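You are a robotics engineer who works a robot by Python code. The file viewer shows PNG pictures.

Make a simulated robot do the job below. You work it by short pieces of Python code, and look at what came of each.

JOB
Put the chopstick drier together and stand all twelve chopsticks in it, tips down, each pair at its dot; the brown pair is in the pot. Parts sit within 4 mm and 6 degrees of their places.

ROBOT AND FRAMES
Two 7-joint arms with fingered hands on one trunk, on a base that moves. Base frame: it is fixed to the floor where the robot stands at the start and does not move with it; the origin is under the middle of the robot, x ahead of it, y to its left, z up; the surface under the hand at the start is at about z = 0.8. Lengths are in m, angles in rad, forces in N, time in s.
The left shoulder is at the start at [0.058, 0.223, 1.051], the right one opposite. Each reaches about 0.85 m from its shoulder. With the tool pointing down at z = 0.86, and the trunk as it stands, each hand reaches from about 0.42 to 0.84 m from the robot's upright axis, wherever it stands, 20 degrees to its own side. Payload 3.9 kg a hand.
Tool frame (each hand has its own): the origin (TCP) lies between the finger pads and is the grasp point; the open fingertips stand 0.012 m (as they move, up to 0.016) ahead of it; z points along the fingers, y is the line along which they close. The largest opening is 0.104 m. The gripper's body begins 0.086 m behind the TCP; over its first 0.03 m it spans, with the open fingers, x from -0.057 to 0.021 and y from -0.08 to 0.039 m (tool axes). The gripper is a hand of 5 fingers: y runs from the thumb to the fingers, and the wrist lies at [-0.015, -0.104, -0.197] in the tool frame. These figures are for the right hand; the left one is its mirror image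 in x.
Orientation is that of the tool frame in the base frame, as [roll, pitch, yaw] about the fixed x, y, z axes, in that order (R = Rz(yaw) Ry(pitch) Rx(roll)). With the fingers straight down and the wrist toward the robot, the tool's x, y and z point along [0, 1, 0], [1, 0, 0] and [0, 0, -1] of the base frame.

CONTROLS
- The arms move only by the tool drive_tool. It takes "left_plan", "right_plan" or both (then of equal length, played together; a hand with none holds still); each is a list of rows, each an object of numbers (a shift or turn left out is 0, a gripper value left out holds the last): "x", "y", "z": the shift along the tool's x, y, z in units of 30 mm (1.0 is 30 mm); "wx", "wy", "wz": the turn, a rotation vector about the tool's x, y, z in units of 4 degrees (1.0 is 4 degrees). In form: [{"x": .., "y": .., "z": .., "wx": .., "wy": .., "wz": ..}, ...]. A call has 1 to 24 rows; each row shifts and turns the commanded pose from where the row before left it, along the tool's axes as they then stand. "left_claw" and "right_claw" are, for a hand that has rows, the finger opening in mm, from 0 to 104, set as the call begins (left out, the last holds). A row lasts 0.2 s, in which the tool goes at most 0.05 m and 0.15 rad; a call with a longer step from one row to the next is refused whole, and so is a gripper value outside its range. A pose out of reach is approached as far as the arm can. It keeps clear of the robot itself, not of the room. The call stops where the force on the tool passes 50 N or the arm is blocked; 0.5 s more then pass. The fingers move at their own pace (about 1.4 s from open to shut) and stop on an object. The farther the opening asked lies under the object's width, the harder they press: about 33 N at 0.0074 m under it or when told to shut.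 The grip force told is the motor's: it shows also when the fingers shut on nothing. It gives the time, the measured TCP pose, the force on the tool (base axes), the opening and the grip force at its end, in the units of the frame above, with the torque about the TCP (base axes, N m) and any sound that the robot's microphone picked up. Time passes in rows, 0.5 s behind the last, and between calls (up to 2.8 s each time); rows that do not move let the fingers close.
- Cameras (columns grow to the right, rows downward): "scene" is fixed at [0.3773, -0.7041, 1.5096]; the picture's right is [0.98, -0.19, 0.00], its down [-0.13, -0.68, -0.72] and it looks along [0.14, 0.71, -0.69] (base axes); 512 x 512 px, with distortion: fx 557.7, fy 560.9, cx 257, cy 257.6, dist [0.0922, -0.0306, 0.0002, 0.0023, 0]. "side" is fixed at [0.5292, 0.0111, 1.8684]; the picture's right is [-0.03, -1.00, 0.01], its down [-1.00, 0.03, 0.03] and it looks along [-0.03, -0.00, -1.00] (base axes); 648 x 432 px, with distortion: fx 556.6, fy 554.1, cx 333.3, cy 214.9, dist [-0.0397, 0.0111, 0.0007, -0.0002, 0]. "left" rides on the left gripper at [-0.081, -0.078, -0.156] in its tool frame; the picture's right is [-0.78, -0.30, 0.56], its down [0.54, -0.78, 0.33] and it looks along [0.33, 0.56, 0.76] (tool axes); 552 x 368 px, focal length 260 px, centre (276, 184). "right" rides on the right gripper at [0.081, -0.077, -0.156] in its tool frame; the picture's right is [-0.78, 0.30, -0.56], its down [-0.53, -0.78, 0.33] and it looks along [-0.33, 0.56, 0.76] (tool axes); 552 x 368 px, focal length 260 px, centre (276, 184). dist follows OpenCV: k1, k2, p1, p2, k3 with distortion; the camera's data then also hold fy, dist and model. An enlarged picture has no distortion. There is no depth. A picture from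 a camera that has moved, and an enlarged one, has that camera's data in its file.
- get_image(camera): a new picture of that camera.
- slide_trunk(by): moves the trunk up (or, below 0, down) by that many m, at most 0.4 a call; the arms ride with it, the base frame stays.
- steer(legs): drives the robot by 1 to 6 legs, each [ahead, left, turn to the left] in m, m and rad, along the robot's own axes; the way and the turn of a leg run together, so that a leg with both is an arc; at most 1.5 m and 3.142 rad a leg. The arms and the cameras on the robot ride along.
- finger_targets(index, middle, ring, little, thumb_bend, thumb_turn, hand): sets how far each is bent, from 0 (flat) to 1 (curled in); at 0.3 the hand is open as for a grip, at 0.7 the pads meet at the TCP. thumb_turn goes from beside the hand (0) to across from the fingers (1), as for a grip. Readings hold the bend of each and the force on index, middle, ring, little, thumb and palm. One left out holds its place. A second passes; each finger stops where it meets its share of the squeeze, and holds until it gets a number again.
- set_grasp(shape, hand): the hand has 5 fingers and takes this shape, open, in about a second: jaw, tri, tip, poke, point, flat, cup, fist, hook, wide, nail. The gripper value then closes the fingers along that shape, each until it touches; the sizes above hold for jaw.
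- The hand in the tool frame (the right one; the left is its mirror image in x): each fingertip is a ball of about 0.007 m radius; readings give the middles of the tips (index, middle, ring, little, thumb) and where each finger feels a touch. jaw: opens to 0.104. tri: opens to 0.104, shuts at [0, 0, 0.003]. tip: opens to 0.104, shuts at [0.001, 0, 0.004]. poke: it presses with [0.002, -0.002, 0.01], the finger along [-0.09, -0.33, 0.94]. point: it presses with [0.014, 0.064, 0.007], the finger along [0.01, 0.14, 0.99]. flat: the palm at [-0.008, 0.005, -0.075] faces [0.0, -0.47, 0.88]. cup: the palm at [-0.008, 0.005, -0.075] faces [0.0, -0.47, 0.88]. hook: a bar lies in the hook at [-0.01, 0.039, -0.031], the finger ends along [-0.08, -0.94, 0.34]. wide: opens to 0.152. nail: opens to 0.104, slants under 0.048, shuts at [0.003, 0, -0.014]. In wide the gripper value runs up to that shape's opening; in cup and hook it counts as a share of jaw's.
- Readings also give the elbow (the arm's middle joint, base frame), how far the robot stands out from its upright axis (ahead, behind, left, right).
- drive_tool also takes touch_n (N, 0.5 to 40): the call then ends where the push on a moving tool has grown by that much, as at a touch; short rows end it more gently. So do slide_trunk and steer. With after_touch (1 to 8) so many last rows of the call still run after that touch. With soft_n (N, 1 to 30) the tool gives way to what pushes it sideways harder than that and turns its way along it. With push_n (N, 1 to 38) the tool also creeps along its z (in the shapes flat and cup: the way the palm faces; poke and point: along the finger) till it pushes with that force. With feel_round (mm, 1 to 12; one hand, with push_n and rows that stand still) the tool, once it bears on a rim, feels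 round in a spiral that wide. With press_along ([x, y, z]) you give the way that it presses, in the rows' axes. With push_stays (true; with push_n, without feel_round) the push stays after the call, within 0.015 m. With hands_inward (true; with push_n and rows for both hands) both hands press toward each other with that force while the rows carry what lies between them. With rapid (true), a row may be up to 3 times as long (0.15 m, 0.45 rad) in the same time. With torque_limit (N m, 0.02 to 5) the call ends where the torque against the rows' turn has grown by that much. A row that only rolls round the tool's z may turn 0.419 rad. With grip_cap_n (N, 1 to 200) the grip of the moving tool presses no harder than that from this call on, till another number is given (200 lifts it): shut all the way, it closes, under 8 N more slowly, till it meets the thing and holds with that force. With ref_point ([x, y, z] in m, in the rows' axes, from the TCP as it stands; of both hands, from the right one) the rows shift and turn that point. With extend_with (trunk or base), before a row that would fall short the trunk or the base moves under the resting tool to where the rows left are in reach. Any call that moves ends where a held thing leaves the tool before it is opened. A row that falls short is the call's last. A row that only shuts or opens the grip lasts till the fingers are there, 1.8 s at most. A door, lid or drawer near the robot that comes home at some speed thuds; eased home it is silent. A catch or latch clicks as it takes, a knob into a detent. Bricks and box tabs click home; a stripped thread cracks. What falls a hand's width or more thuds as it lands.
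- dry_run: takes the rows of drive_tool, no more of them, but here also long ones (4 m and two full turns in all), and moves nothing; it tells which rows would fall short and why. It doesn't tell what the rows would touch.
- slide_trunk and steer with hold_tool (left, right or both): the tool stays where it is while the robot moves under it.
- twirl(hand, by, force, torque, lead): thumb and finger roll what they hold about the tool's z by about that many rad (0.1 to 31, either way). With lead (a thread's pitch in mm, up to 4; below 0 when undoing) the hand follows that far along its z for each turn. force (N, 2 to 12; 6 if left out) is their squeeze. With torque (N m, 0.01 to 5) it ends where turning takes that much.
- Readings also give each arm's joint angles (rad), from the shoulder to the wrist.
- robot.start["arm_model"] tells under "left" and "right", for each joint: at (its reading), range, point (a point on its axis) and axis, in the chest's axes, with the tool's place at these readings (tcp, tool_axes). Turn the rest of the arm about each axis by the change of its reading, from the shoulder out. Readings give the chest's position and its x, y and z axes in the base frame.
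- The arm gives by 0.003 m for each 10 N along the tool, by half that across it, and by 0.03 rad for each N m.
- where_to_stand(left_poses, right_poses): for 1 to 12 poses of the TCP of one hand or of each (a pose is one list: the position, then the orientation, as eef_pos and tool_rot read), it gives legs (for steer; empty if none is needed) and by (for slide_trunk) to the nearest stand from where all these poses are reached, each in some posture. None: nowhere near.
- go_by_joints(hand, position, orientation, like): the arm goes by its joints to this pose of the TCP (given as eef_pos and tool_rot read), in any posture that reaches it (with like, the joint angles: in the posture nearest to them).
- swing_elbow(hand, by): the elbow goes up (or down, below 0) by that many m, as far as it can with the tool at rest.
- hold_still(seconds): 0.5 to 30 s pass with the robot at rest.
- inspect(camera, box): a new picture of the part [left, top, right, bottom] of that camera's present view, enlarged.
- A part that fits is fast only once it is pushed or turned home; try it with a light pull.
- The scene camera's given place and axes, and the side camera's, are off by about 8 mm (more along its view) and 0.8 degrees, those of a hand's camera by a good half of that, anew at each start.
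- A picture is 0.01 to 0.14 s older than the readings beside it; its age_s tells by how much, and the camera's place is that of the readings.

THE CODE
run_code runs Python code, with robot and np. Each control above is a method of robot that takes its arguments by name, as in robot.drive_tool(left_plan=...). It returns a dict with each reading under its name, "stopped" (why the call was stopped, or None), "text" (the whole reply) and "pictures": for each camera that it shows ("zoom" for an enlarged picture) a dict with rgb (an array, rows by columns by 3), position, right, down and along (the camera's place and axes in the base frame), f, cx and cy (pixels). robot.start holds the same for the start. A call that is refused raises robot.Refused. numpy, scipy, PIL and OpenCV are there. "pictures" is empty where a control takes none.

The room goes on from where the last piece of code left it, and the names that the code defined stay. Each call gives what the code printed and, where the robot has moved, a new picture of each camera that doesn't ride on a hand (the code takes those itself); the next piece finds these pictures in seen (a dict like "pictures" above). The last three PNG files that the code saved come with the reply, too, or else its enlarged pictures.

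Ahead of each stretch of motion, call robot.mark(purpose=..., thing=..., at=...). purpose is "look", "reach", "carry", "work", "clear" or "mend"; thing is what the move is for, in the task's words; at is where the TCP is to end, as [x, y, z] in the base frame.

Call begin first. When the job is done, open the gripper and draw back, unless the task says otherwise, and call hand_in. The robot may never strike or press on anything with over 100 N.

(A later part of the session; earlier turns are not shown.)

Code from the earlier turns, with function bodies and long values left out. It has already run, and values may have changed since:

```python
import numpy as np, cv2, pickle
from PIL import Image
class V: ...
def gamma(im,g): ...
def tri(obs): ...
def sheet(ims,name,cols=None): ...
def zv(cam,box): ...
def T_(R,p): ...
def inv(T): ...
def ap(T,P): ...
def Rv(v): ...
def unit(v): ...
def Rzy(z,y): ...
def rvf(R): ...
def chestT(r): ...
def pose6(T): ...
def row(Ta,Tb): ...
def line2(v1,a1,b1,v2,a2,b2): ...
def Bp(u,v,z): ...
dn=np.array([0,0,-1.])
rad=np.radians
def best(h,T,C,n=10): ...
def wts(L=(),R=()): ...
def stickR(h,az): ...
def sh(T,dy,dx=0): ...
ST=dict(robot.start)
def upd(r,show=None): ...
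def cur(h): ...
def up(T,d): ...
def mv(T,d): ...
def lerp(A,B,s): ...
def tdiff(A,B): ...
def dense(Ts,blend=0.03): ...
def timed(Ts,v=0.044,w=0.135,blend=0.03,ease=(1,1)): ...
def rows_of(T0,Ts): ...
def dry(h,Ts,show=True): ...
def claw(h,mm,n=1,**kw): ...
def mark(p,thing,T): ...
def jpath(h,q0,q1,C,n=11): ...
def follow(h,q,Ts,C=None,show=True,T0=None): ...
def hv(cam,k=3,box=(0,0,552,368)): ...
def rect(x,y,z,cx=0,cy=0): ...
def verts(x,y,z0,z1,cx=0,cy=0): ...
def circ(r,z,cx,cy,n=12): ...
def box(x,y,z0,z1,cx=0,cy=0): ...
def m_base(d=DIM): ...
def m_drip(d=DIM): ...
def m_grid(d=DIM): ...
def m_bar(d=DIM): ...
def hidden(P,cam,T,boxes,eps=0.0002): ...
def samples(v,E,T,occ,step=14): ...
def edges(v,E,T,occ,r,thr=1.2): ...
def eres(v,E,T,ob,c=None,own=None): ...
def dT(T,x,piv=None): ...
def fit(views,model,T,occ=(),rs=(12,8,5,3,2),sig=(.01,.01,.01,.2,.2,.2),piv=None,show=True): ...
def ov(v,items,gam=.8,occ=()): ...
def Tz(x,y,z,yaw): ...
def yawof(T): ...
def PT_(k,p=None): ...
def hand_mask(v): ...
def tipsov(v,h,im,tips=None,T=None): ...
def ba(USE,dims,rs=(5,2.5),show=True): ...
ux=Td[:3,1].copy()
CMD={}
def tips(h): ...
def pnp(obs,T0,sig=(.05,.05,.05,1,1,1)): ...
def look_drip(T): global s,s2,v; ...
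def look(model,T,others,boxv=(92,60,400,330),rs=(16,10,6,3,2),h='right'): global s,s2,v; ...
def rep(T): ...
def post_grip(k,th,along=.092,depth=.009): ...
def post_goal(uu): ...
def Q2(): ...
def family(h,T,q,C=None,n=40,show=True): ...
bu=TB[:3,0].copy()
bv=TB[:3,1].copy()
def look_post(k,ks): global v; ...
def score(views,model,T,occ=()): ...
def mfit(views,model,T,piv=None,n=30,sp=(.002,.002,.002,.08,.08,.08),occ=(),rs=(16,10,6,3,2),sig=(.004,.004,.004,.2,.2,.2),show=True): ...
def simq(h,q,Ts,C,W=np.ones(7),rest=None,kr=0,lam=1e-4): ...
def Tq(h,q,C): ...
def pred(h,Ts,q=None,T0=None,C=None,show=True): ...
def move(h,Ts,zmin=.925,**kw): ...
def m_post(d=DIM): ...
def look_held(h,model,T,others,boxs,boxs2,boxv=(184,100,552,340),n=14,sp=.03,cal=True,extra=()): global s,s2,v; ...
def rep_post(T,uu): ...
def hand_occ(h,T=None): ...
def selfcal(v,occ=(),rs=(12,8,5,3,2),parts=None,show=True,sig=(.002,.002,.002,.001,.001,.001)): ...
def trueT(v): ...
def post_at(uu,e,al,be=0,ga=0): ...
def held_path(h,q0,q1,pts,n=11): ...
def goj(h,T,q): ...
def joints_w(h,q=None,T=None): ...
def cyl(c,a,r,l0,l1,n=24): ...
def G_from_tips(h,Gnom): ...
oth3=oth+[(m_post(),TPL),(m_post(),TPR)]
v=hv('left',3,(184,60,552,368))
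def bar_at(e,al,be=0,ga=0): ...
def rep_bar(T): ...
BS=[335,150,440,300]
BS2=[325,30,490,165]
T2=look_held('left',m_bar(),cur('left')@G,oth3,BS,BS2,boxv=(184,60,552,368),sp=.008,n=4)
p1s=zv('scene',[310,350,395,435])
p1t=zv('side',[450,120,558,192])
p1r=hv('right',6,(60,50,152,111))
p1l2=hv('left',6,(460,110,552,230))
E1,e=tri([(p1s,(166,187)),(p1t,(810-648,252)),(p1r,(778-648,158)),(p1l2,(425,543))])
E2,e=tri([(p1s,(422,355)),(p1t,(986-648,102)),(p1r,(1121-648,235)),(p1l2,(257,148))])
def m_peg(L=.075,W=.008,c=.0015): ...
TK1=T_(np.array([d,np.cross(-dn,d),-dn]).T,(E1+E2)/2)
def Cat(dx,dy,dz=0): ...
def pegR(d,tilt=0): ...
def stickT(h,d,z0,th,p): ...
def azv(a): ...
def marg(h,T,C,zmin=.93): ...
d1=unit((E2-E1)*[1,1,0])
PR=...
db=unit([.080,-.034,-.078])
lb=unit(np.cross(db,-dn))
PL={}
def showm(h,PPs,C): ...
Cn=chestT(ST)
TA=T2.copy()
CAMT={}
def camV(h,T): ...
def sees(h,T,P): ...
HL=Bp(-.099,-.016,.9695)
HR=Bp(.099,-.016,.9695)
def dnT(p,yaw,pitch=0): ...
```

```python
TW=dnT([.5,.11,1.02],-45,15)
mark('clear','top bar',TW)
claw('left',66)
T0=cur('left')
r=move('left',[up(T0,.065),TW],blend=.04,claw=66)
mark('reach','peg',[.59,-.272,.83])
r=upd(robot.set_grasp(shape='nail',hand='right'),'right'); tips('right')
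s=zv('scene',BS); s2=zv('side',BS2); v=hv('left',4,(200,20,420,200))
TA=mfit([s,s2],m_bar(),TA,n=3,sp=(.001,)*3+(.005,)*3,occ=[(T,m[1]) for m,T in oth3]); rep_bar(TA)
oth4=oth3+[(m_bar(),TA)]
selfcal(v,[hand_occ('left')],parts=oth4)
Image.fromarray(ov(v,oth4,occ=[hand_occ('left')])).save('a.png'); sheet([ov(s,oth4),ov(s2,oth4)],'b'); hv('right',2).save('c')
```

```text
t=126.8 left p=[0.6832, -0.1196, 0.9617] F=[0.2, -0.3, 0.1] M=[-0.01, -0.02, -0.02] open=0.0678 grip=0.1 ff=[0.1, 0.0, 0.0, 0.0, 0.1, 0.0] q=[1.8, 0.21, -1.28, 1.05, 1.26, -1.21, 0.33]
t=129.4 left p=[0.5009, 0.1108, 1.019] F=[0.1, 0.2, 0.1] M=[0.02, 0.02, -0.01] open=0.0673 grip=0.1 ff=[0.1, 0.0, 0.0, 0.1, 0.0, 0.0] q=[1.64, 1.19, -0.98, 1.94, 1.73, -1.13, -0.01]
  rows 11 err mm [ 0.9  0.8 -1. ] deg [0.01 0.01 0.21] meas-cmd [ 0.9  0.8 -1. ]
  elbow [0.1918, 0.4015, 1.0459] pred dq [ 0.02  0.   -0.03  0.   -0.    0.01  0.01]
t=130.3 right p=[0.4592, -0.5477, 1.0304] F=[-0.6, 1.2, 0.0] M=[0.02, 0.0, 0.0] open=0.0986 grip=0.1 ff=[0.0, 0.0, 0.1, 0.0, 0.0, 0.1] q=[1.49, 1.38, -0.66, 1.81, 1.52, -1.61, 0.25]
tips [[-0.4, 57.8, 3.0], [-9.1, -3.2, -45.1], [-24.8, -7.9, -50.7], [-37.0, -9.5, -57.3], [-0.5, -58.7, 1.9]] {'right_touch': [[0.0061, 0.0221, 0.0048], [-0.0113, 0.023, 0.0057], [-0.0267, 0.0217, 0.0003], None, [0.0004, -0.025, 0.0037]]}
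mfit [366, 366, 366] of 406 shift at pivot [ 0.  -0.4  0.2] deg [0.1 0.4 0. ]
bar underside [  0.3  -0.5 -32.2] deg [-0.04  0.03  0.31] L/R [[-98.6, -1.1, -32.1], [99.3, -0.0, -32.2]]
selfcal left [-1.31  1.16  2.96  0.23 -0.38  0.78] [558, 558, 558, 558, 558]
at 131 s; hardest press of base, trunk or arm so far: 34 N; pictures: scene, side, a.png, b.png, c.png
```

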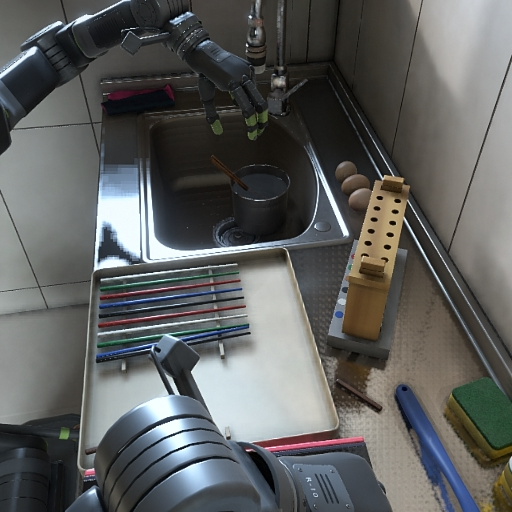

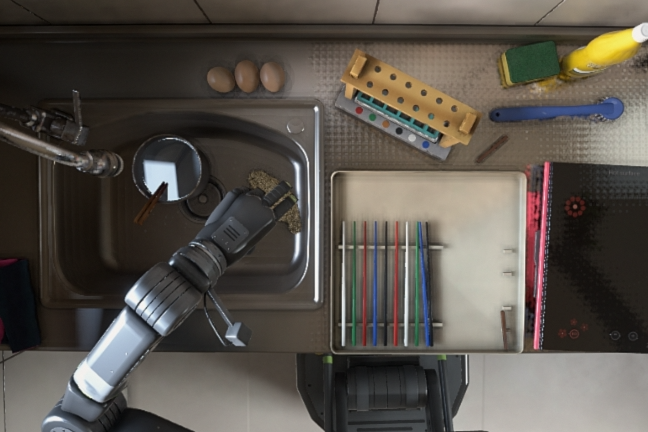

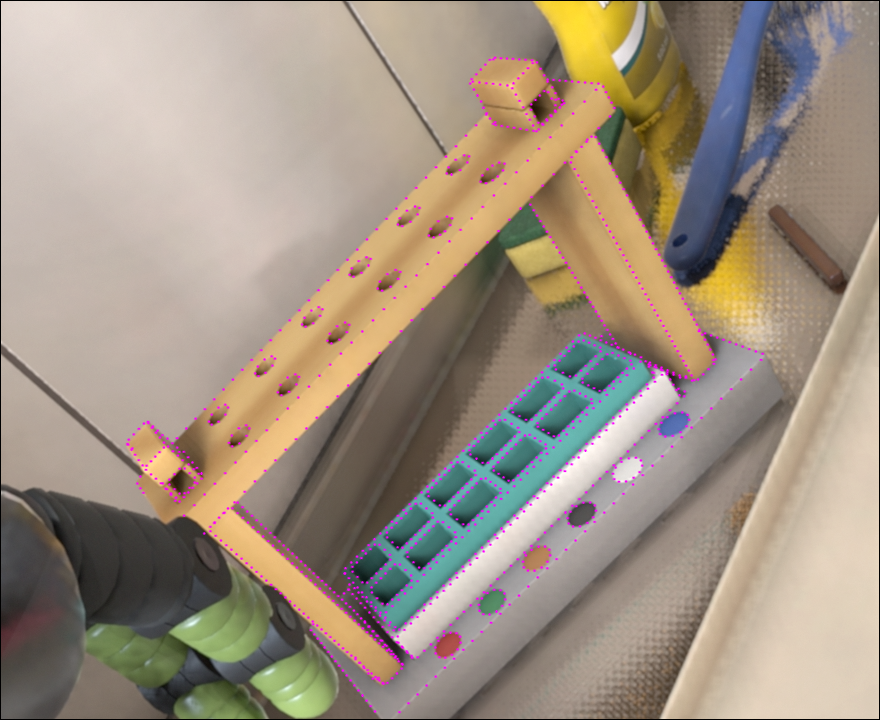

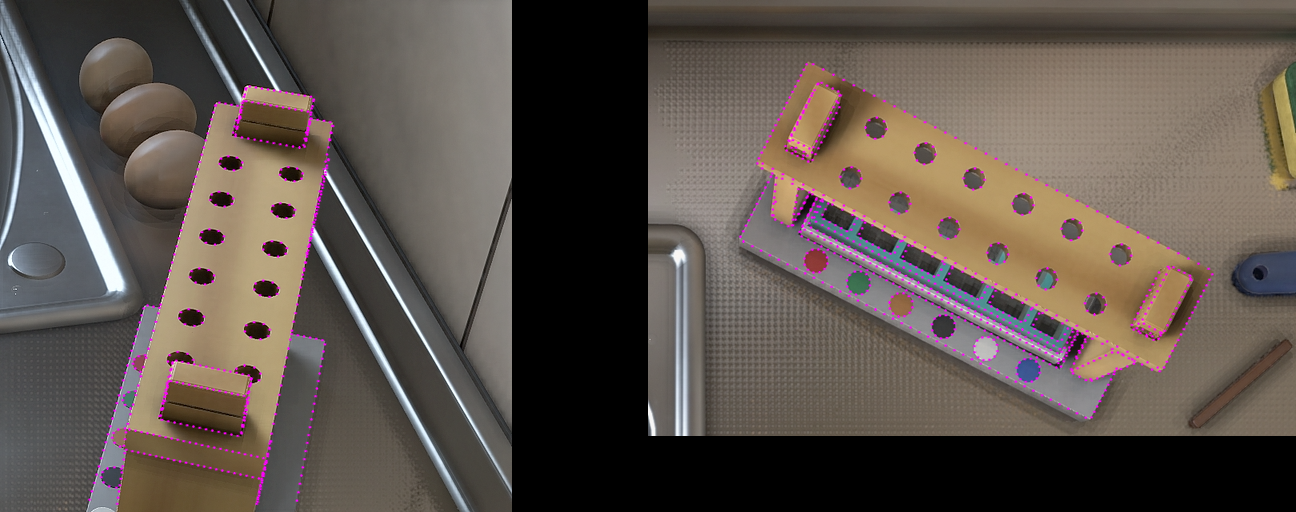

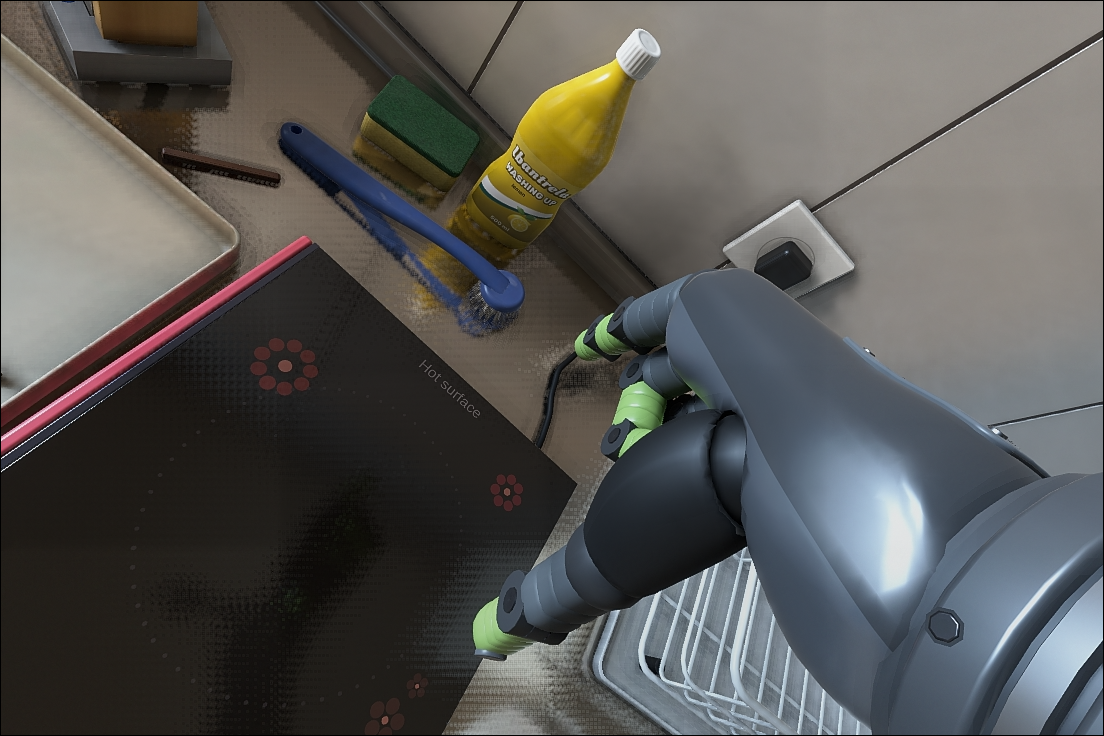

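```python
TK1[2,3]=.8032
for t in (15,20,25):
    Rk=pegR(d1,t); Ri=pegR(bv,t)
    A=T_(Rk,TK1[:3,3]-.005*d1+.014*Rk[:,2]+[0,0,.004]); Hh=mv(A,[0,0,.06]+.015*bu)
    I0=T_(Ri,Bp(-.099,-.07,.9735)+.014*Ri[:,2]); I1=mv(I0,.045*bv)
    Ts=[Hh,A,mv(A,[0,0,.05]),T_(lerp(A,I0,.4)[:3,:3],[.55,-.24,.97]),I0,I1]
    print(t); pred('right',Ts); dry('right',Ts)
```

```text
15
    [ 0.599 -0.305  0.854] q [ 1.34  0.75 -1.01  1.76  0.98 -1.29  0.11] elbow [ 0.293 -0.555  0.959] min z 0.959 margin 0.4 err 0.0
    [ 0.606 -0.292  0.794] q [ 1.25  0.71 -1.06  1.71  0.88 -1.18  0.13] elbow [ 0.291 -0.544  0.933] min z 0.933 margin 0.72 err 0.0
    [ 0.606 -0.292  0.844] q [ 1.34  0.71 -1.03  1.73  0.95 -1.27  0.12] elbow [ 0.3   -0.544  0.954] min z 0.933 margin 0.73 err 0.0
    [ 0.55 -0.24  0.97] q [ 1.57  0.64 -0.95  1.85  1.17 -1.53  0.14] elbow [ 0.328 -0.525  1.011] min z 0.954 margin 0.48 err 0.0
    [0.673 0.    0.96 ] q [ 1.76 -0.16 -1.06  0.74  1.13 -1.22 -0.33] elbow [ 0.379 -0.275  1.061] min z 1.011 margin 0.25 err 0.001
    [ 0.712 -0.021  0.96 ] q [ 1.84 -0.28 -1.    0.31  1.21 -1.14 -0.62] elbow [ 0.367 -0.239  1.088] min z 1.061 margin 0.13 err 0.001
dry: every row is in reach
20
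    [ 0.599 -0.306  0.854] q [ 1.35  0.75 -1.04  1.8   0.89 -1.3   0.13] elbow [ 0.294 -0.554  0.959] min z 0.959 margin 0.4 err 0.0
    [ 0.607 -0.293  0.794] q [ 1.25  0.71 -1.09  1.75  0.78 -1.2   0.16] elbow [ 0.292 -0.543  0.933] min z 0.933 margin 0.7 err 0.0
    [ 0.607 -0.293  0.844] q [ 1.34  0.71 -1.06  1.77  0.86 -1.29  0.14] elbow [ 0.301 -0.543  0.954] min z 0.933 margin 0.72 err 0.0
    [ 0.55 -0.24  0.97] q [ 1.57  0.63 -0.97  1.9   1.09 -1.55  0.14] elbow [ 0.33  -0.524  1.011] min z 0.954 margin 0.46 err 0.0
    [ 0.674 -0.     0.96 ] q [ 1.74 -0.13 -1.09  0.83  1.05 -1.21 -0.29] elbow [ 0.38  -0.282  1.055] min z 1.011 margin 0.27 err 0.0
    [ 0.713 -0.022  0.96 ] q [ 1.79 -0.2  -1.04  0.53  1.11 -1.14 -0.5 ] elbow [ 0.375 -0.26   1.072] min z 1.055 margin 0.2 err 0.0
dry: every row is in reach
25
    [ 0.6   -0.307  0.855] q [ 1.35  0.74 -1.07  1.84  0.79 -1.32  0.15] elbow [ 0.295 -0.552  0.959] min z 0.959 margin 0.4 err 0.0
    [ 0.607 -0.294  0.795] q [ 1.25  0.7  -1.12  1.79  0.68 -1.22  0.19] elbow [ 0.293 -0.541  0.932] min z 0.932 margin 0.67 err 0.0
    [ 0.607 -0.294  0.845] q [ 1.34  0.7  -1.08  1.81  0.76 -1.31  0.16] elbow [ 0.303 -0.541  0.953] min z 0.932 margin 0.7 err 0.0
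    [ 0.55 -0.24  0.97] q [ 1.57  0.63 -0.99  1.94  1.01 -1.57  0.15] elbow [ 0.331 -0.521  1.011] min z 0.953 margin 0.44 err 0.0
    [ 0.675 -0.001  0.961] q [ 1.72 -0.12 -1.11  0.91  0.96 -1.21 -0.25] elbow [ 0.381 -0.286  1.05 ] min z 1.011 margin 0.28 err 0.0
    [ 0.714 -0.022  0.961] q [ 1.76 -0.16 -1.08  0.66  1.02 -1.13 -0.44] elbow [ 0.378 -0.272  1.062] min z 1.05 margin 0.24 err 0.0
dry: every row is in reach
at 131 s; hardest press of base, trunk or arm so far: 34 N; pictures: scene, side
```

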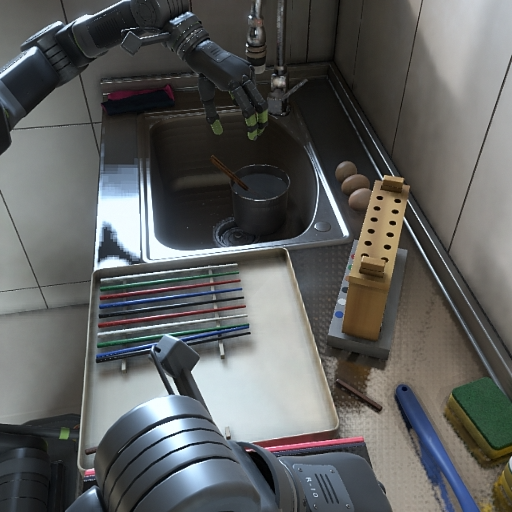

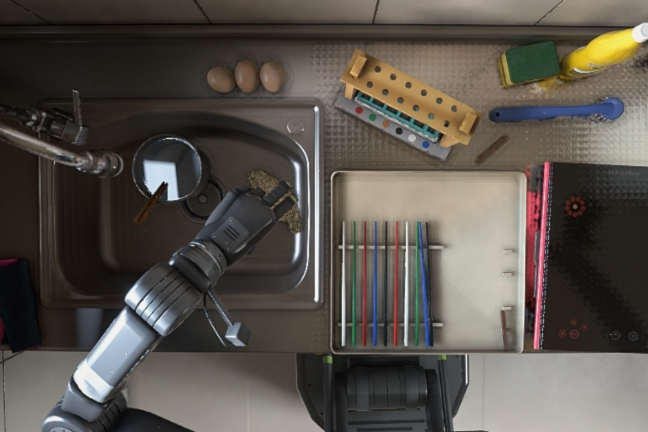

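```python
t=20; Rk=pegR(d1,t); Ri=pegR(bv,t)
A=T_(Rk,TK1[:3,3]-.003*d1+.014*Rk[:,2]+[0,0,.004])
W1=mv(A,[0,0,.14]+.045*bu-.03*bv)
q,_=pred('right',[W1],show=False); F=family('right',W1,q,n=12)
f=min(F,key=lambda o:abs(o[2][2]-1.08)); print(f)
Hh=mv(A,[0,0,.04]+.004*bu)
I0=T_(Ri,Bp(-.099,-.07,.9735)+.014*Ri[:,2]); I1=mv(I0,.045*bv)
pred('right',[Hh,A,mv(A,[0,0,.05]),T_(lerp(A,I0,.4)[:3,:3],[.55,-.24,.97]),I0,I1],q=f[1],T0=W1)
held_path('right',ST['right_joint angles'],f[1],[[0,.06,0],[0,-.06,0]],n=6)
```

```text
[ 1.05  0.21 -0.16  1.92  0.44 -2.   -0.41] elbow [ 0.32 -0.41  0.86] m 0.01
    [ 1.11  0.42 -0.35  1.92  0.66 -1.87 -0.2 ] elbow [ 0.31 -0.47  0.88] m 0.13
    [ 1.22  0.62 -0.58  1.92  0.85 -1.71 -0.02] elbow [ 0.3  -0.52  0.93] m 0.3
    [ 1.4   0.77 -0.86  1.92  1.   -1.53  0.11] elbow [ 0.29 -0.56  0.98] m 0.48
    [ 1.62  0.87 -1.16  1.92  1.11 -1.36  0.21] elbow [ 0.28 -0.58  1.03] m 0.59
    [ 1.87  0.91 -1.48  1.92  1.2  -1.21  0.28] elbow [ 0.27 -0.59  1.08] m 0.59
    [ 2.12  0.9  -1.8   1.92  1.28 -1.05  0.34] elbow [ 0.26 -0.59  1.12] m 0.59
    [ 2.36  0.83 -2.12  1.92  1.36 -0.87  0.4 ] elbow [ 0.25 -0.57  1.17] m 0.45
    [ 2.36  0.83 -2.12  1.92  1.36 -0.87  0.4 ] elbow [ 0.25 -0.57  1.17] m 0.45
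(5, array([ 1.8696,  0.9083, -1.4812,  1.9188,  1.1971, -1.2054,  0.282 ]), array([ 0.2732, -0.5889,  1.0763]), np.float64(0.5944413348780202))
    [ 0.606 -0.298  0.834] q [ 1.69  0.78 -1.57  1.75  1.   -1.02  0.33] elbow [ 0.304 -0.56   1.034] min z 1.034 margin 0.59 err 0.0
    [ 0.608 -0.294  0.794] q [ 1.62  0.77 -1.6   1.73  0.91 -0.96  0.37] elbow [ 0.306 -0.555  1.016] min z 1.016 margin 0.76 err 0.0
    [ 0.608 -0.294  0.844] q [ 1.71  0.77 -1.56  1.75  1.02 -1.04  0.32] elbow [ 0.306 -0.557  1.039] min z 1.016 margin 0.77 err 0.0
    [ 0.55 -0.24  0.97] q [ 1.93  0.73 -1.44  1.88  1.28 -1.24  0.26] elbow [ 0.309 -0.548  1.098] min z 1.039 margin 0.63 err 0.0
    [ 0.674 -0.     0.96 ] q [ 1.88 -0.11 -1.43  0.79  1.38 -1.06 -0.25] elbow [ 0.378 -0.288  1.094] min z 1.094 margin 0.29 err 0.0
    [ 0.713 -0.022  0.96 ] q [ 1.88 -0.21 -1.37  0.46  1.46 -1.05 -0.52] elbow [ 0.371 -0.257  1.094] min z 1.093 margin 0.2 err 0.001
0.0 tcp [ 0.456 -0.547  1.033] pts [[0.515, -0.539, 1.032], [0.397, -0.555, 1.033]] elb [ 0.13 -0.66  1.04]
0.2 tcp [ 0.49  -0.505  1.01 ] pts [[0.549, -0.492, 1.01], [0.432, -0.519, 1.01]] elb [ 0.16 -0.65  1.04]
0.4 tcp [ 0.518 -0.459  0.989] pts [[0.575, -0.44, 0.99], [0.462, -0.479, 0.989]] elb [ 0.19 -0.64  1.04]
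0.6 tcp [ 0.539 -0.411  0.971] pts [[0.593, -0.386, 0.972], [0.485, -0.437, 0.97]] elb [ 0.22 -0.63  1.05]
0.8 tcp [ 0.553 -0.364  0.953] pts [[0.604, -0.332, 0.953], [0.502, -0.396, 0.952]] elb [ 0.25 -0.61  1.06]
1.0 tcp [ 0.56  -0.32   0.934] pts [[0.606, -0.282, 0.934], [0.513, -0.357, 0.934]] elb [ 0.27 -0.59  1.08]
at 131 s; hardest press of base, trunk or arm so far: 34 N; pictures: none, as the robot has not moved
```

```python
mark('reach','peg',A)
goj('right',W1,f[1])
r=move('right',[Hh],claw=18,v=.022,ref='cmd'); tips('right')
v=hv('right',6,(190,170,370,310)); vl=hv('left',6,(360,50,452,111)); s=zv('scene',[300,320,400,420])
im=tipsov(v,'right',gamma(v.rgb,.7).copy()); Image.fromarray(im).save('a.png')
vl=hv('left',4,(340,20,478,112))
sheet([gamma(s.rgb,.7),vl],'b')
```

```text
t=133.6 right p=[0.5606, -0.3198, 0.9343] F=[-0.7, 0.2, -0.1] M=[-0.01, 0.03, -0.02] open=0.0985 grip=0.0 ff=[0.0, 0.0, 0.0, 0.1, 0.0, 0.0] q=[1.84, 0.91, -1.44, 1.92, 1.19, -1.22, 0.28]
  elbow [0.2749, -0.5933, 1.0723] dq [-0.03  0.    0.04  0.   -0.01 -0.02  0.  ] err [ 0.7 -0.2  0.3]
t=135.7 right p=[0.6057, -0.2971, 0.835] F=[0.2, 0.3, -0.7] M=[-0.03, -0.02, 0.02] open=0.0185 grip=0.0 ff=[0.1, 0.0, 0.0, 0.0, 0.0, 0.0] q=[1.67, 0.79, -1.54, 1.77, 0.99, -1.04, 0.32]
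  rows 8 err mm [-0.1  0.9  1. ] deg [0.03 0.06 0.23] meas-cmd [-0.1  0.9  1. ]
  elbow [0.304, -0.5638, 1.0308] pred dq [ 0.01  0.   -0.    0.01  0.    0.   -0.  ]
tips [[3.5, 15.7, -13.2], [-8.6, -3.3, -47.4], [-25.7, -8.2, -56.4], [-36.4, -8.9, -62.0], [2.0, -16.9, -14.7]] {'right_touch': [[0.0061, 0.0221, 0.0048], [-0.0113, 0.023, 0.0057], [-0.0267, 0.0217, 0.0003], None, [0.0004, -0.025, 0.0037]]}
at 136 s; hardest press of base, trunk or arm so far: 34 N; pictures: scene, side, a.png, b.png
```

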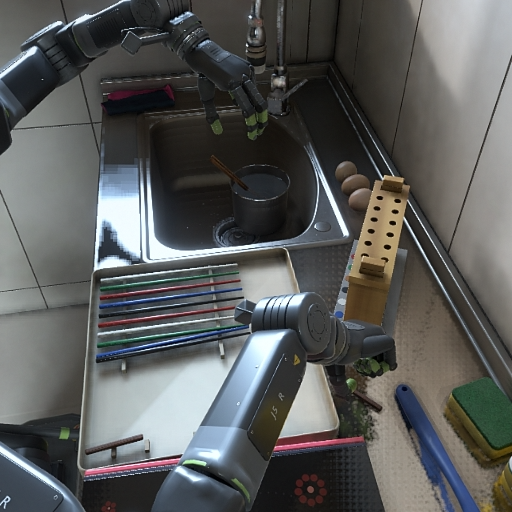

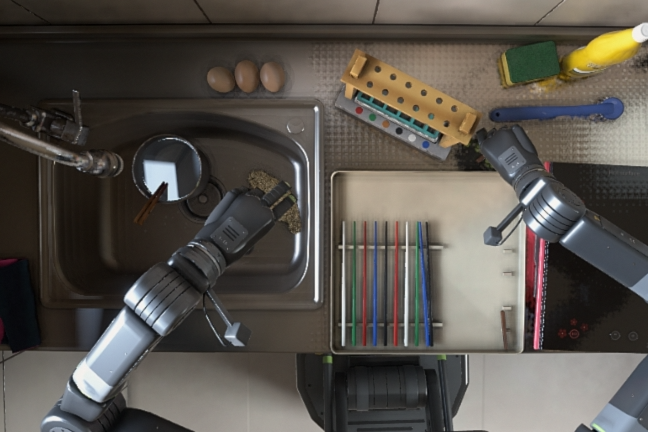

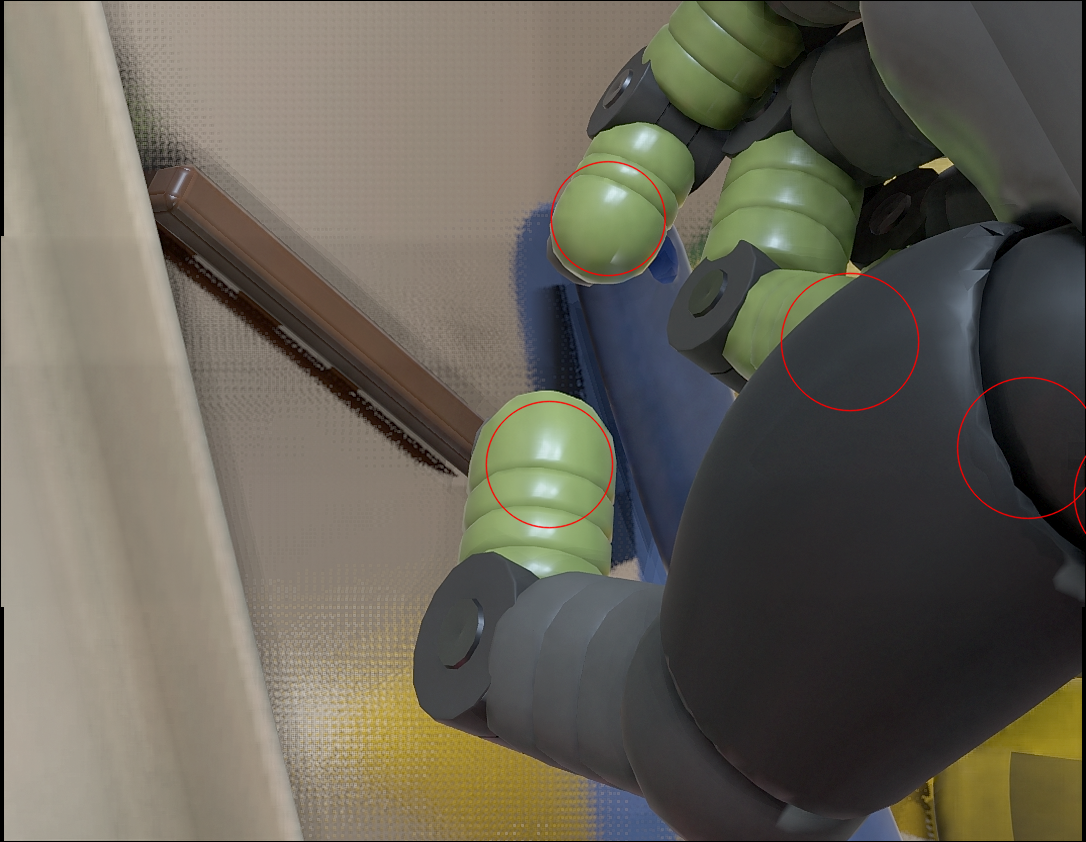

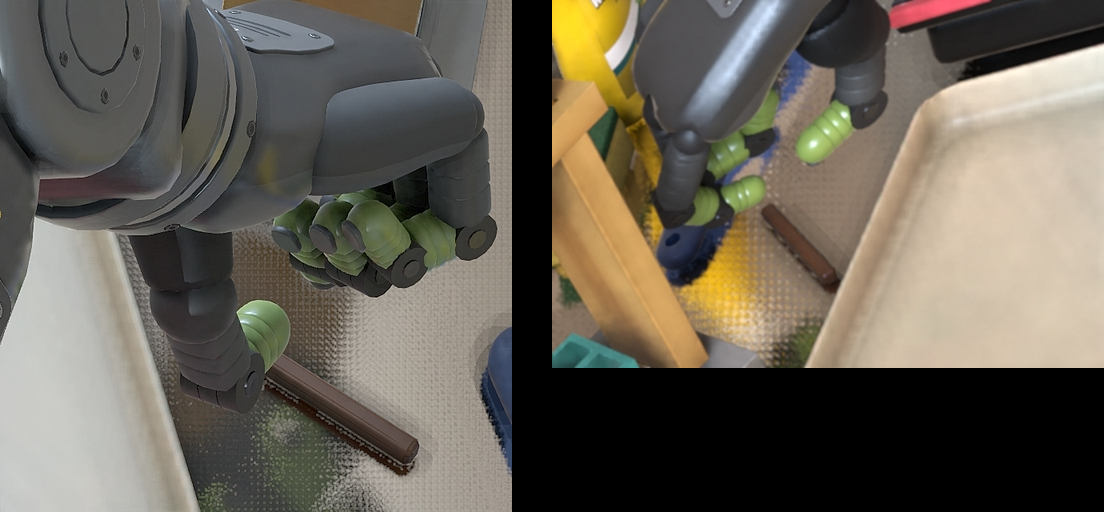

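```python
Ti=inv(cur('right'))
vl.own=np.array([-1.31,1.16,2.96,.23,-.38,.78])/1000
X,e=tri([(v,(462,635)),(vl,(320,111))]); print('thumb IP hub +x',ap(Ti,X)*1000,e)
Tt=cur('right')
for nm,vv,uv,x in [('hub +x',v,(462,635),.0095),('hub -x',s,(253,383),-.006),('idx DIP +x',v,(625,85),.011),('mid DIP',v,(707,290),-.002)]:
    print(nm,(ap(Ti,vv.onplane(uv,ap(Tt,[x,0,0]),Tt[:3,0]))*1000).round(1))
k2s=zv('scene',[72,405,157,490]); k2t=zv('side',[460,290,568,362]); vz=hv('left',6,(370,35,462,96))
sheet([gamma(k2s.rgb,.8),k2t],'a'); vz.crop((276,184),1104,736,2).save('b',.7)
```

```text
thumb IP hub +x [  8.4356 -39.366  -18.9434] [0.2832 0.2832]
hub +x [  9.5 -40.  -21.5]
hub -x [ -6.  -34.8 -14.7]
idx DIP +x [ 11.   28.4 -20.7]
mid DIP [ -2.    3.9 -29.9]
at 136 s; hardest press of base, trunk or arm so far: 34 N; pictures: a.png, b.png
```

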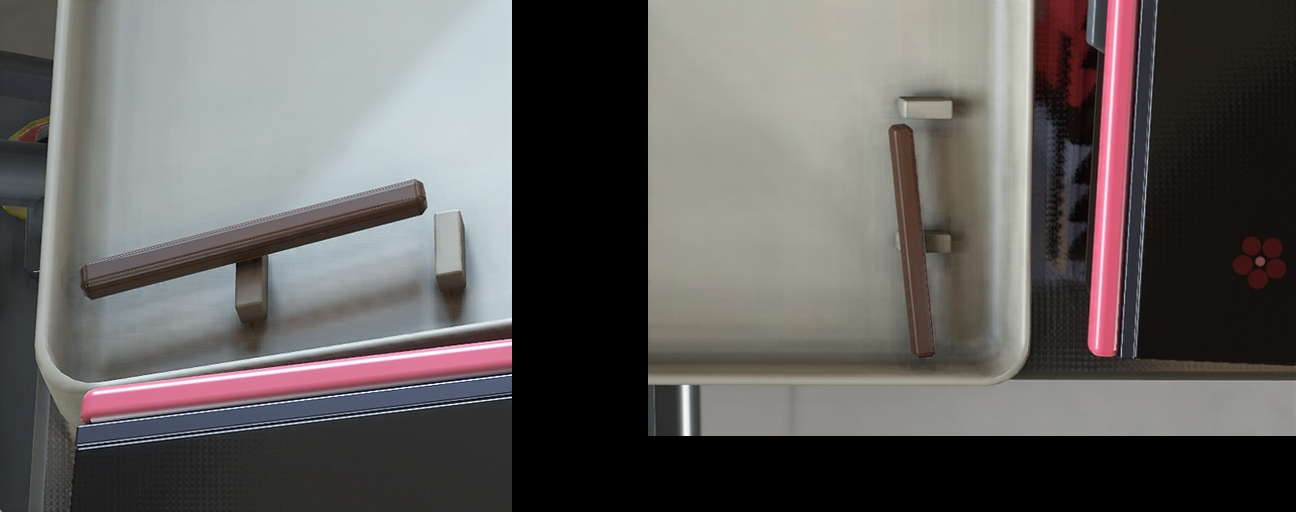

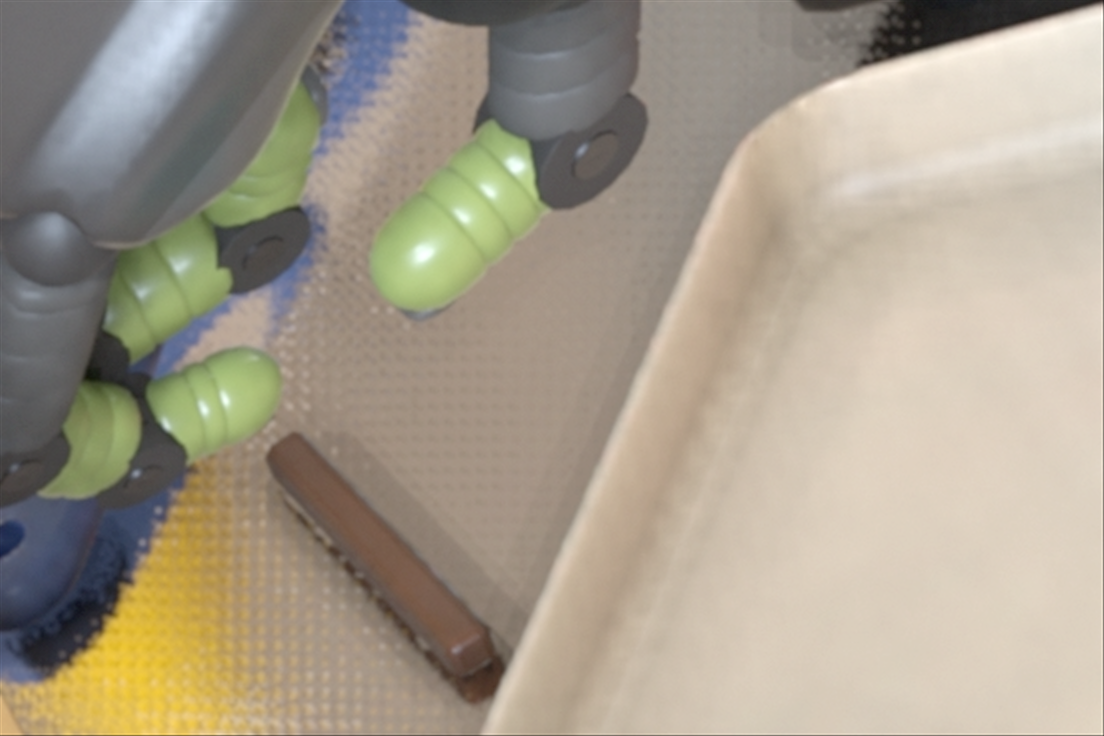

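```python
MP=m_peg(.075,.007,.0012)
TK1=fit([p1s,p1t,p1r,p1l2],MP,TK1,rs=(4,3,2),sig=(.001,.001,.001,.01,.01,.01)); print(TK1.round(4))
selfcal(v,[hand_occ('right')],parts=[(MP,TK1)],rs=(8,5,3,2),sig=(.0005,.0005,.0005,.001,.001,.001))
print('true-read',(trueT(v)[:3,3]-cur('right')[:3,3])*1000,'cmd-read',(CMD['right'][:3,3]-cur('right')[:3,3])*1000)
PN=np.array([.00275,-.0006,-.014])
def pinT(R,P): return T_(R,np.asarray(P)-R@PN)
d1=unit(TK1[:3,0]*[1,1,0]); Rk=pegR(d1,20)
P=TK1[:3,3]+.002*d1+.002*Rk[:,1]; P[2]=.7997+.0085+.004
A=pinT(Rk,P)
r=move('right',[mv(A,[0,0,.015]),A],v=.012,ref='cmd',blend=.005)
pa=[float(x) for x in Rk.T@dn]
r=upd(robot.drive_tool(right_plan=[dict(x=0)]*4,push_n=3,press_along=pa),'right'); print(r['text'][:300]); tips('right'); print('pinch',ap(cur('right'),PN))
v=hv('right',6,(200,170,340,290)); vz=hv('left',6,(375,60,467,121)); s=zv('scene',[310,340,395,425])
Image.fromarray(gamma(v.rgb,.7)).save('a.png'); sheet([gamma(s.rgb,.7),vz],'b')
```

```text
fit: shift mm [-0.07 -0.13 -0.23] deg [ 0.13 -0.15  0.2 ] sd [0.11 0.14 0.07 0.34 0.37 0.08] [(111, 0.56), (84, 0.82), (150, 0.63), (139, 0.84)]
[[ 0.6338  0.7735 -0.0026  0.6066]
 [-0.7735  0.6338 -0.0023 -0.2932]
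 [-0.0001  0.0035  1.      0.803 ]
 [ 0.      0.      0.      1.    ]]
selfcal right [-0.02 -0.04  0.03 -0.6   0.06 -0.3 ] [82, 80, 78, 58, 57]
true-read [-0.597   0.1081 -0.3084] cmd-read [ 0.1493 -0.8673 -0.9557]
t=137.3 right p=[0.6134, -0.2998, 0.801] F=[0.6, 0.2, -0.2] M=[0.02, 0.03, 0.02] open=0.0185 grip=0.0 ff=[0.0, 0.1, 0.0, 0.0, 0.1, 0.0] q=[1.6, 0.77, -1.55, 1.72, 0.93, -0.98, 0.33]
  rows 6 err mm [-1.1 -1.   1. ] deg [0.03 0.06 0.03] meas-cmd [-1.1 -1.   1. ]
  elbow [0.3041, -0.5593, 1.0137] pred dq [-0.01 -0.    0.01 -0.    0.   -0.01 -0.01]
t=138.4 right p=[0.6148, -0.2985, 0.7948] F=[0.7, -0.8, 1.7] M=[0.03, 0.0, 0.03] open=0.0186 grip=0.1 ff=[1.2, 0.0, 0.1, 0.1, 0.0, 0.1] q=[1.59, 0.77, -1.55, 1.72, 0.92, -0.97, 0.33]
time: 138.4
left_eef_pos: [0.5006, 0.1122, 1.0189]
left_tool_rot: [2.88, 0.002, 0.791]
left_force: [-0.9, -0.7, -0.3]
left_mean force: [-0.06, 0.12, 0.13]
left_wrist_torque: [-0.02, 0.02, -0.02]
left_opening: 0.0673
left_grasp_force: 0.1
left_shape: tri
left_bend: [0.45, 0.45, 0.95, 0.96, 0.44, 0.99
tips [[3.5, 15.7, -13.2], [-8.6, -3.3, -47.4], [-24.8, -6.9, -55.1], [-36.1, -8.2, -62.8], [2.0, -16.9, -14.7]] {'right_touch': [[0.0077, 0.012, -0.0068], None, None, None, None]}
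pinch [ 0.6096 -0.2932  0.807 ]
at 138 s; hardest press of base, trunk or arm so far: 34 N; pictures: scene, side, a.png, b.png
```

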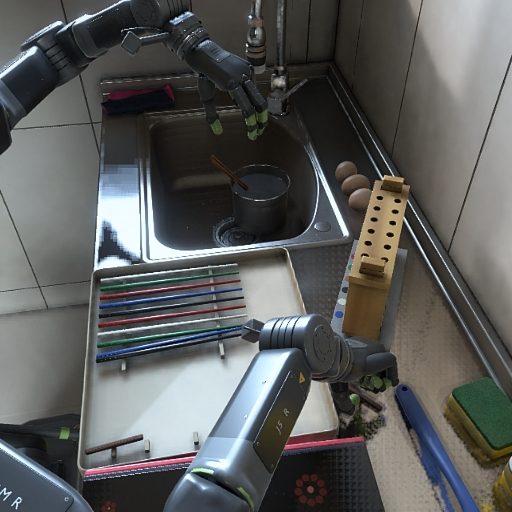

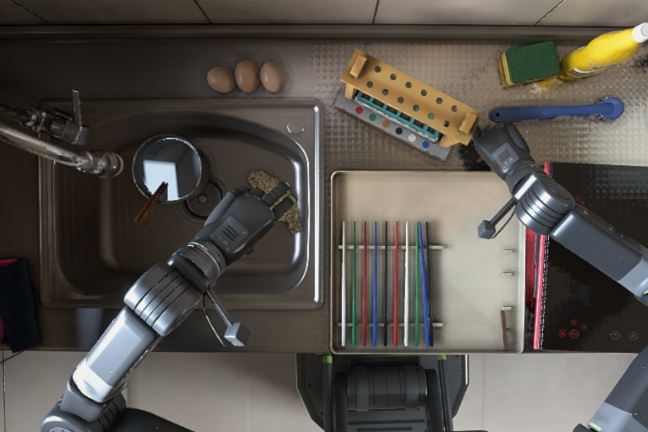

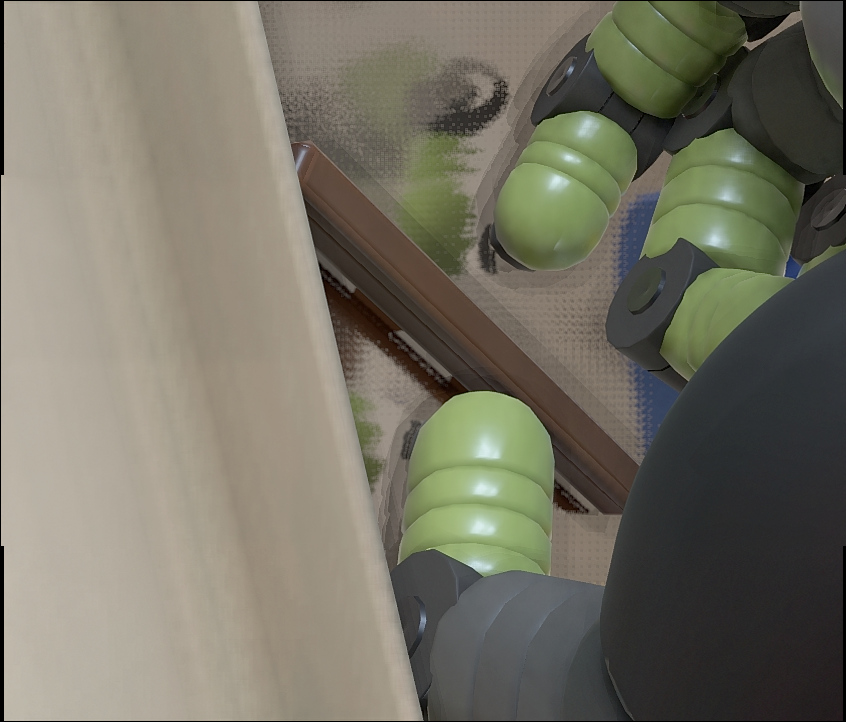

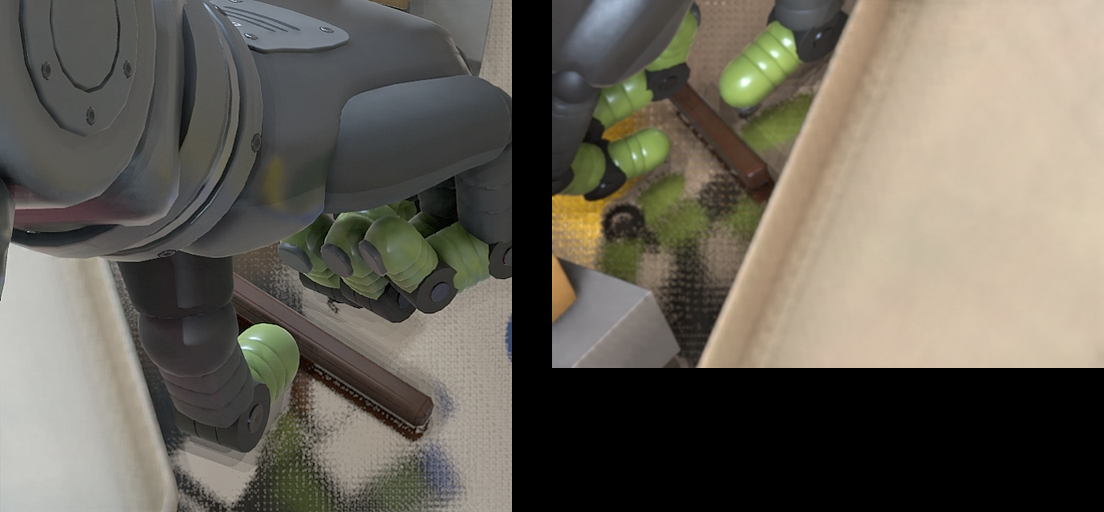

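```python
r=upd(robot.drive_tool(right_plan=[dict(x=0)]*2,right_claw=0,grip_cap_n=5,push_n=3,press_along=pa),'right'); tips('right'); print('pinch',ap(cur('right'),PN))
v=hv('right',6,(200,170,340,290)); vz=hv('left',6,(375,60,467,121)); s=zv('scene',[310,340,395,425])
Image.fromarray(gamma(v.rgb,.7)).save('a.png'); sheet([gamma(s.rgb,.7),vz],'b')
```

```text
t=140.1 right p=[0.6148, -0.2982, 0.7948] F=[-0.7, -0.2, 2.3] M=[0.03, 0.0, 0.01] open=0.0043 grip=5.3 ff=[6.6, 0.1, 0.0, 0.0, 4.6, 0.0] q=[1.59, 0.77, -1.55, 1.71, 0.92, -0.97, 0.33]
tips [[4.7, 6.7, -14.3], [-9.5, -3.9, -53.7], [-25.1, -6.8, -61.3], [-35.6, -8.0, -67.8], [2.6, -11.4, -16.5]] {'right_touch': [[0.0025, 0.0039, -0.0094], None, None, None, [0.0019, -0.0046, -0.0126]]}
pinch [ 0.6097 -0.2929  0.807 ]
at 140 s; hardest press of base, trunk or arm so far: 34 N; pictures: scene, side, a.png, b.png
```

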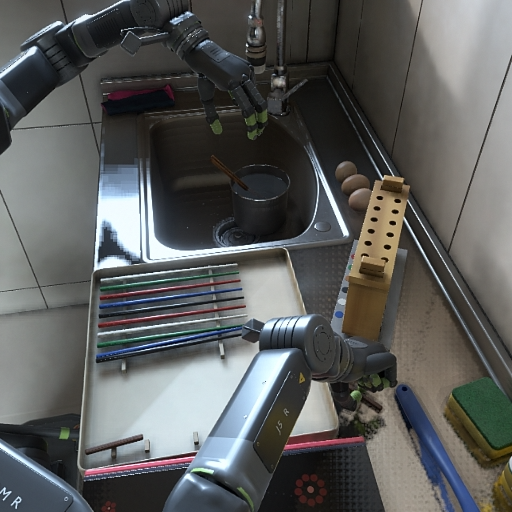

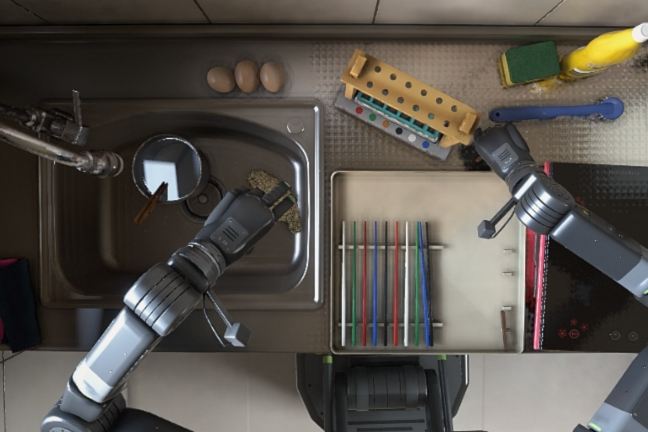

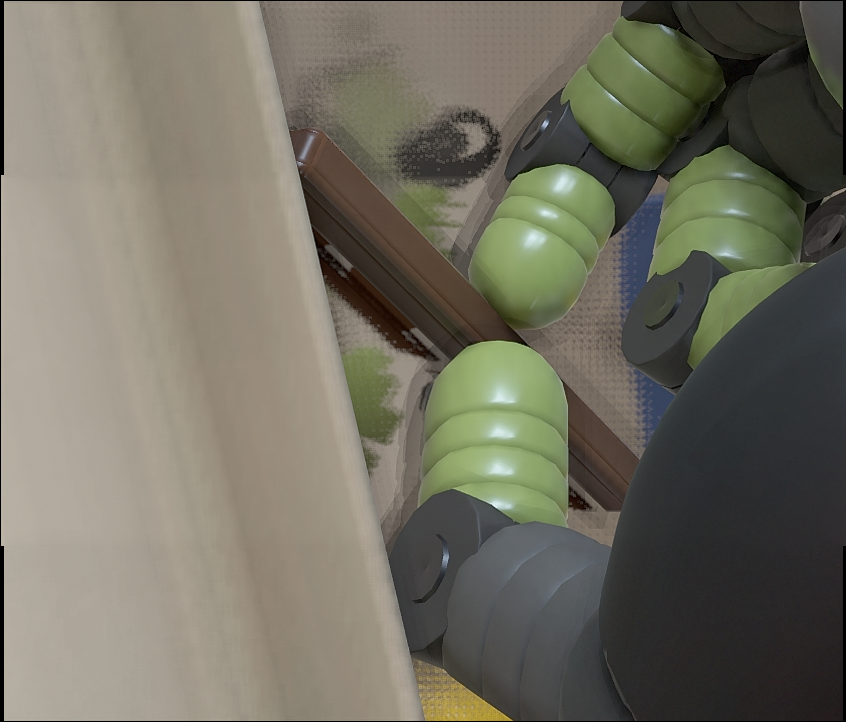

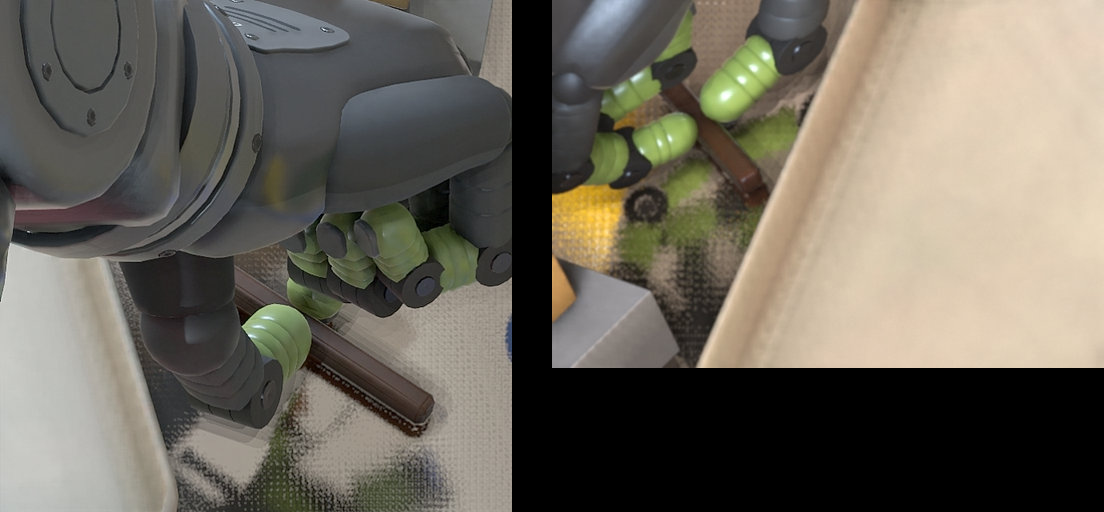

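```python
mark('carry','peg',Bp(-.099,-.025,.96))
T0=cur('right'); CMD['right']=T0.copy(); Gk=inv(T0)@TK1
r=move('right',[up(T0,.032)],v=.008,ease=(0,0)); tips('right')
v=hv('right',6,(190,160,340,290)); vz=hv('left',6,(370,40,462,101)); s=zv('scene',[310,325,395,410]); vz.own=vl.own
oc=[hand_occ('right')]
Image.fromarray(gamma(v.rgb,.7)).save('a.png'); sheet([gamma(s.rgb,.7),vz],'b')
```

```text
t=141.5 right p=[0.615, -0.299, 0.8261] F=[0.4, -0.1, -0.1] M=[-0.01, -0.01, -0.02] open=0.0038 grip=3.3 ff=[2.4, 0.0, 0.0, 0.0, 2.1, 0.0] q=[1.64, 0.78, -1.52, 1.73, 0.98, -1.02, 0.3]
  rows 5 err mm [ 0.2 -0.8 -0.7] deg [0. 0. 0.] meas-cmd [ 0.2 -0.8 -0.7]
  elbow [0.304, -0.5587, 1.0248] pred dq [-0.01  0.    0.01  0.   -0.   -0.   -0.  ]
tips [[4.7, 6.7, -14.3], [-9.5, -3.9, -53.7], [-25.3, -6.7, -62.7], [-36.4, -6.5, -67.0], [2.0, -10.6, -15.2]] {'right_touch': [[0.0034, 0.0022, -0.0133], None, None, None, [0.0031, -0.0049, -0.0127]]}
at 142 s; hardest press of base, trunk or arm so far: 34 N; pictures: scene, side, a.png, b.png
```

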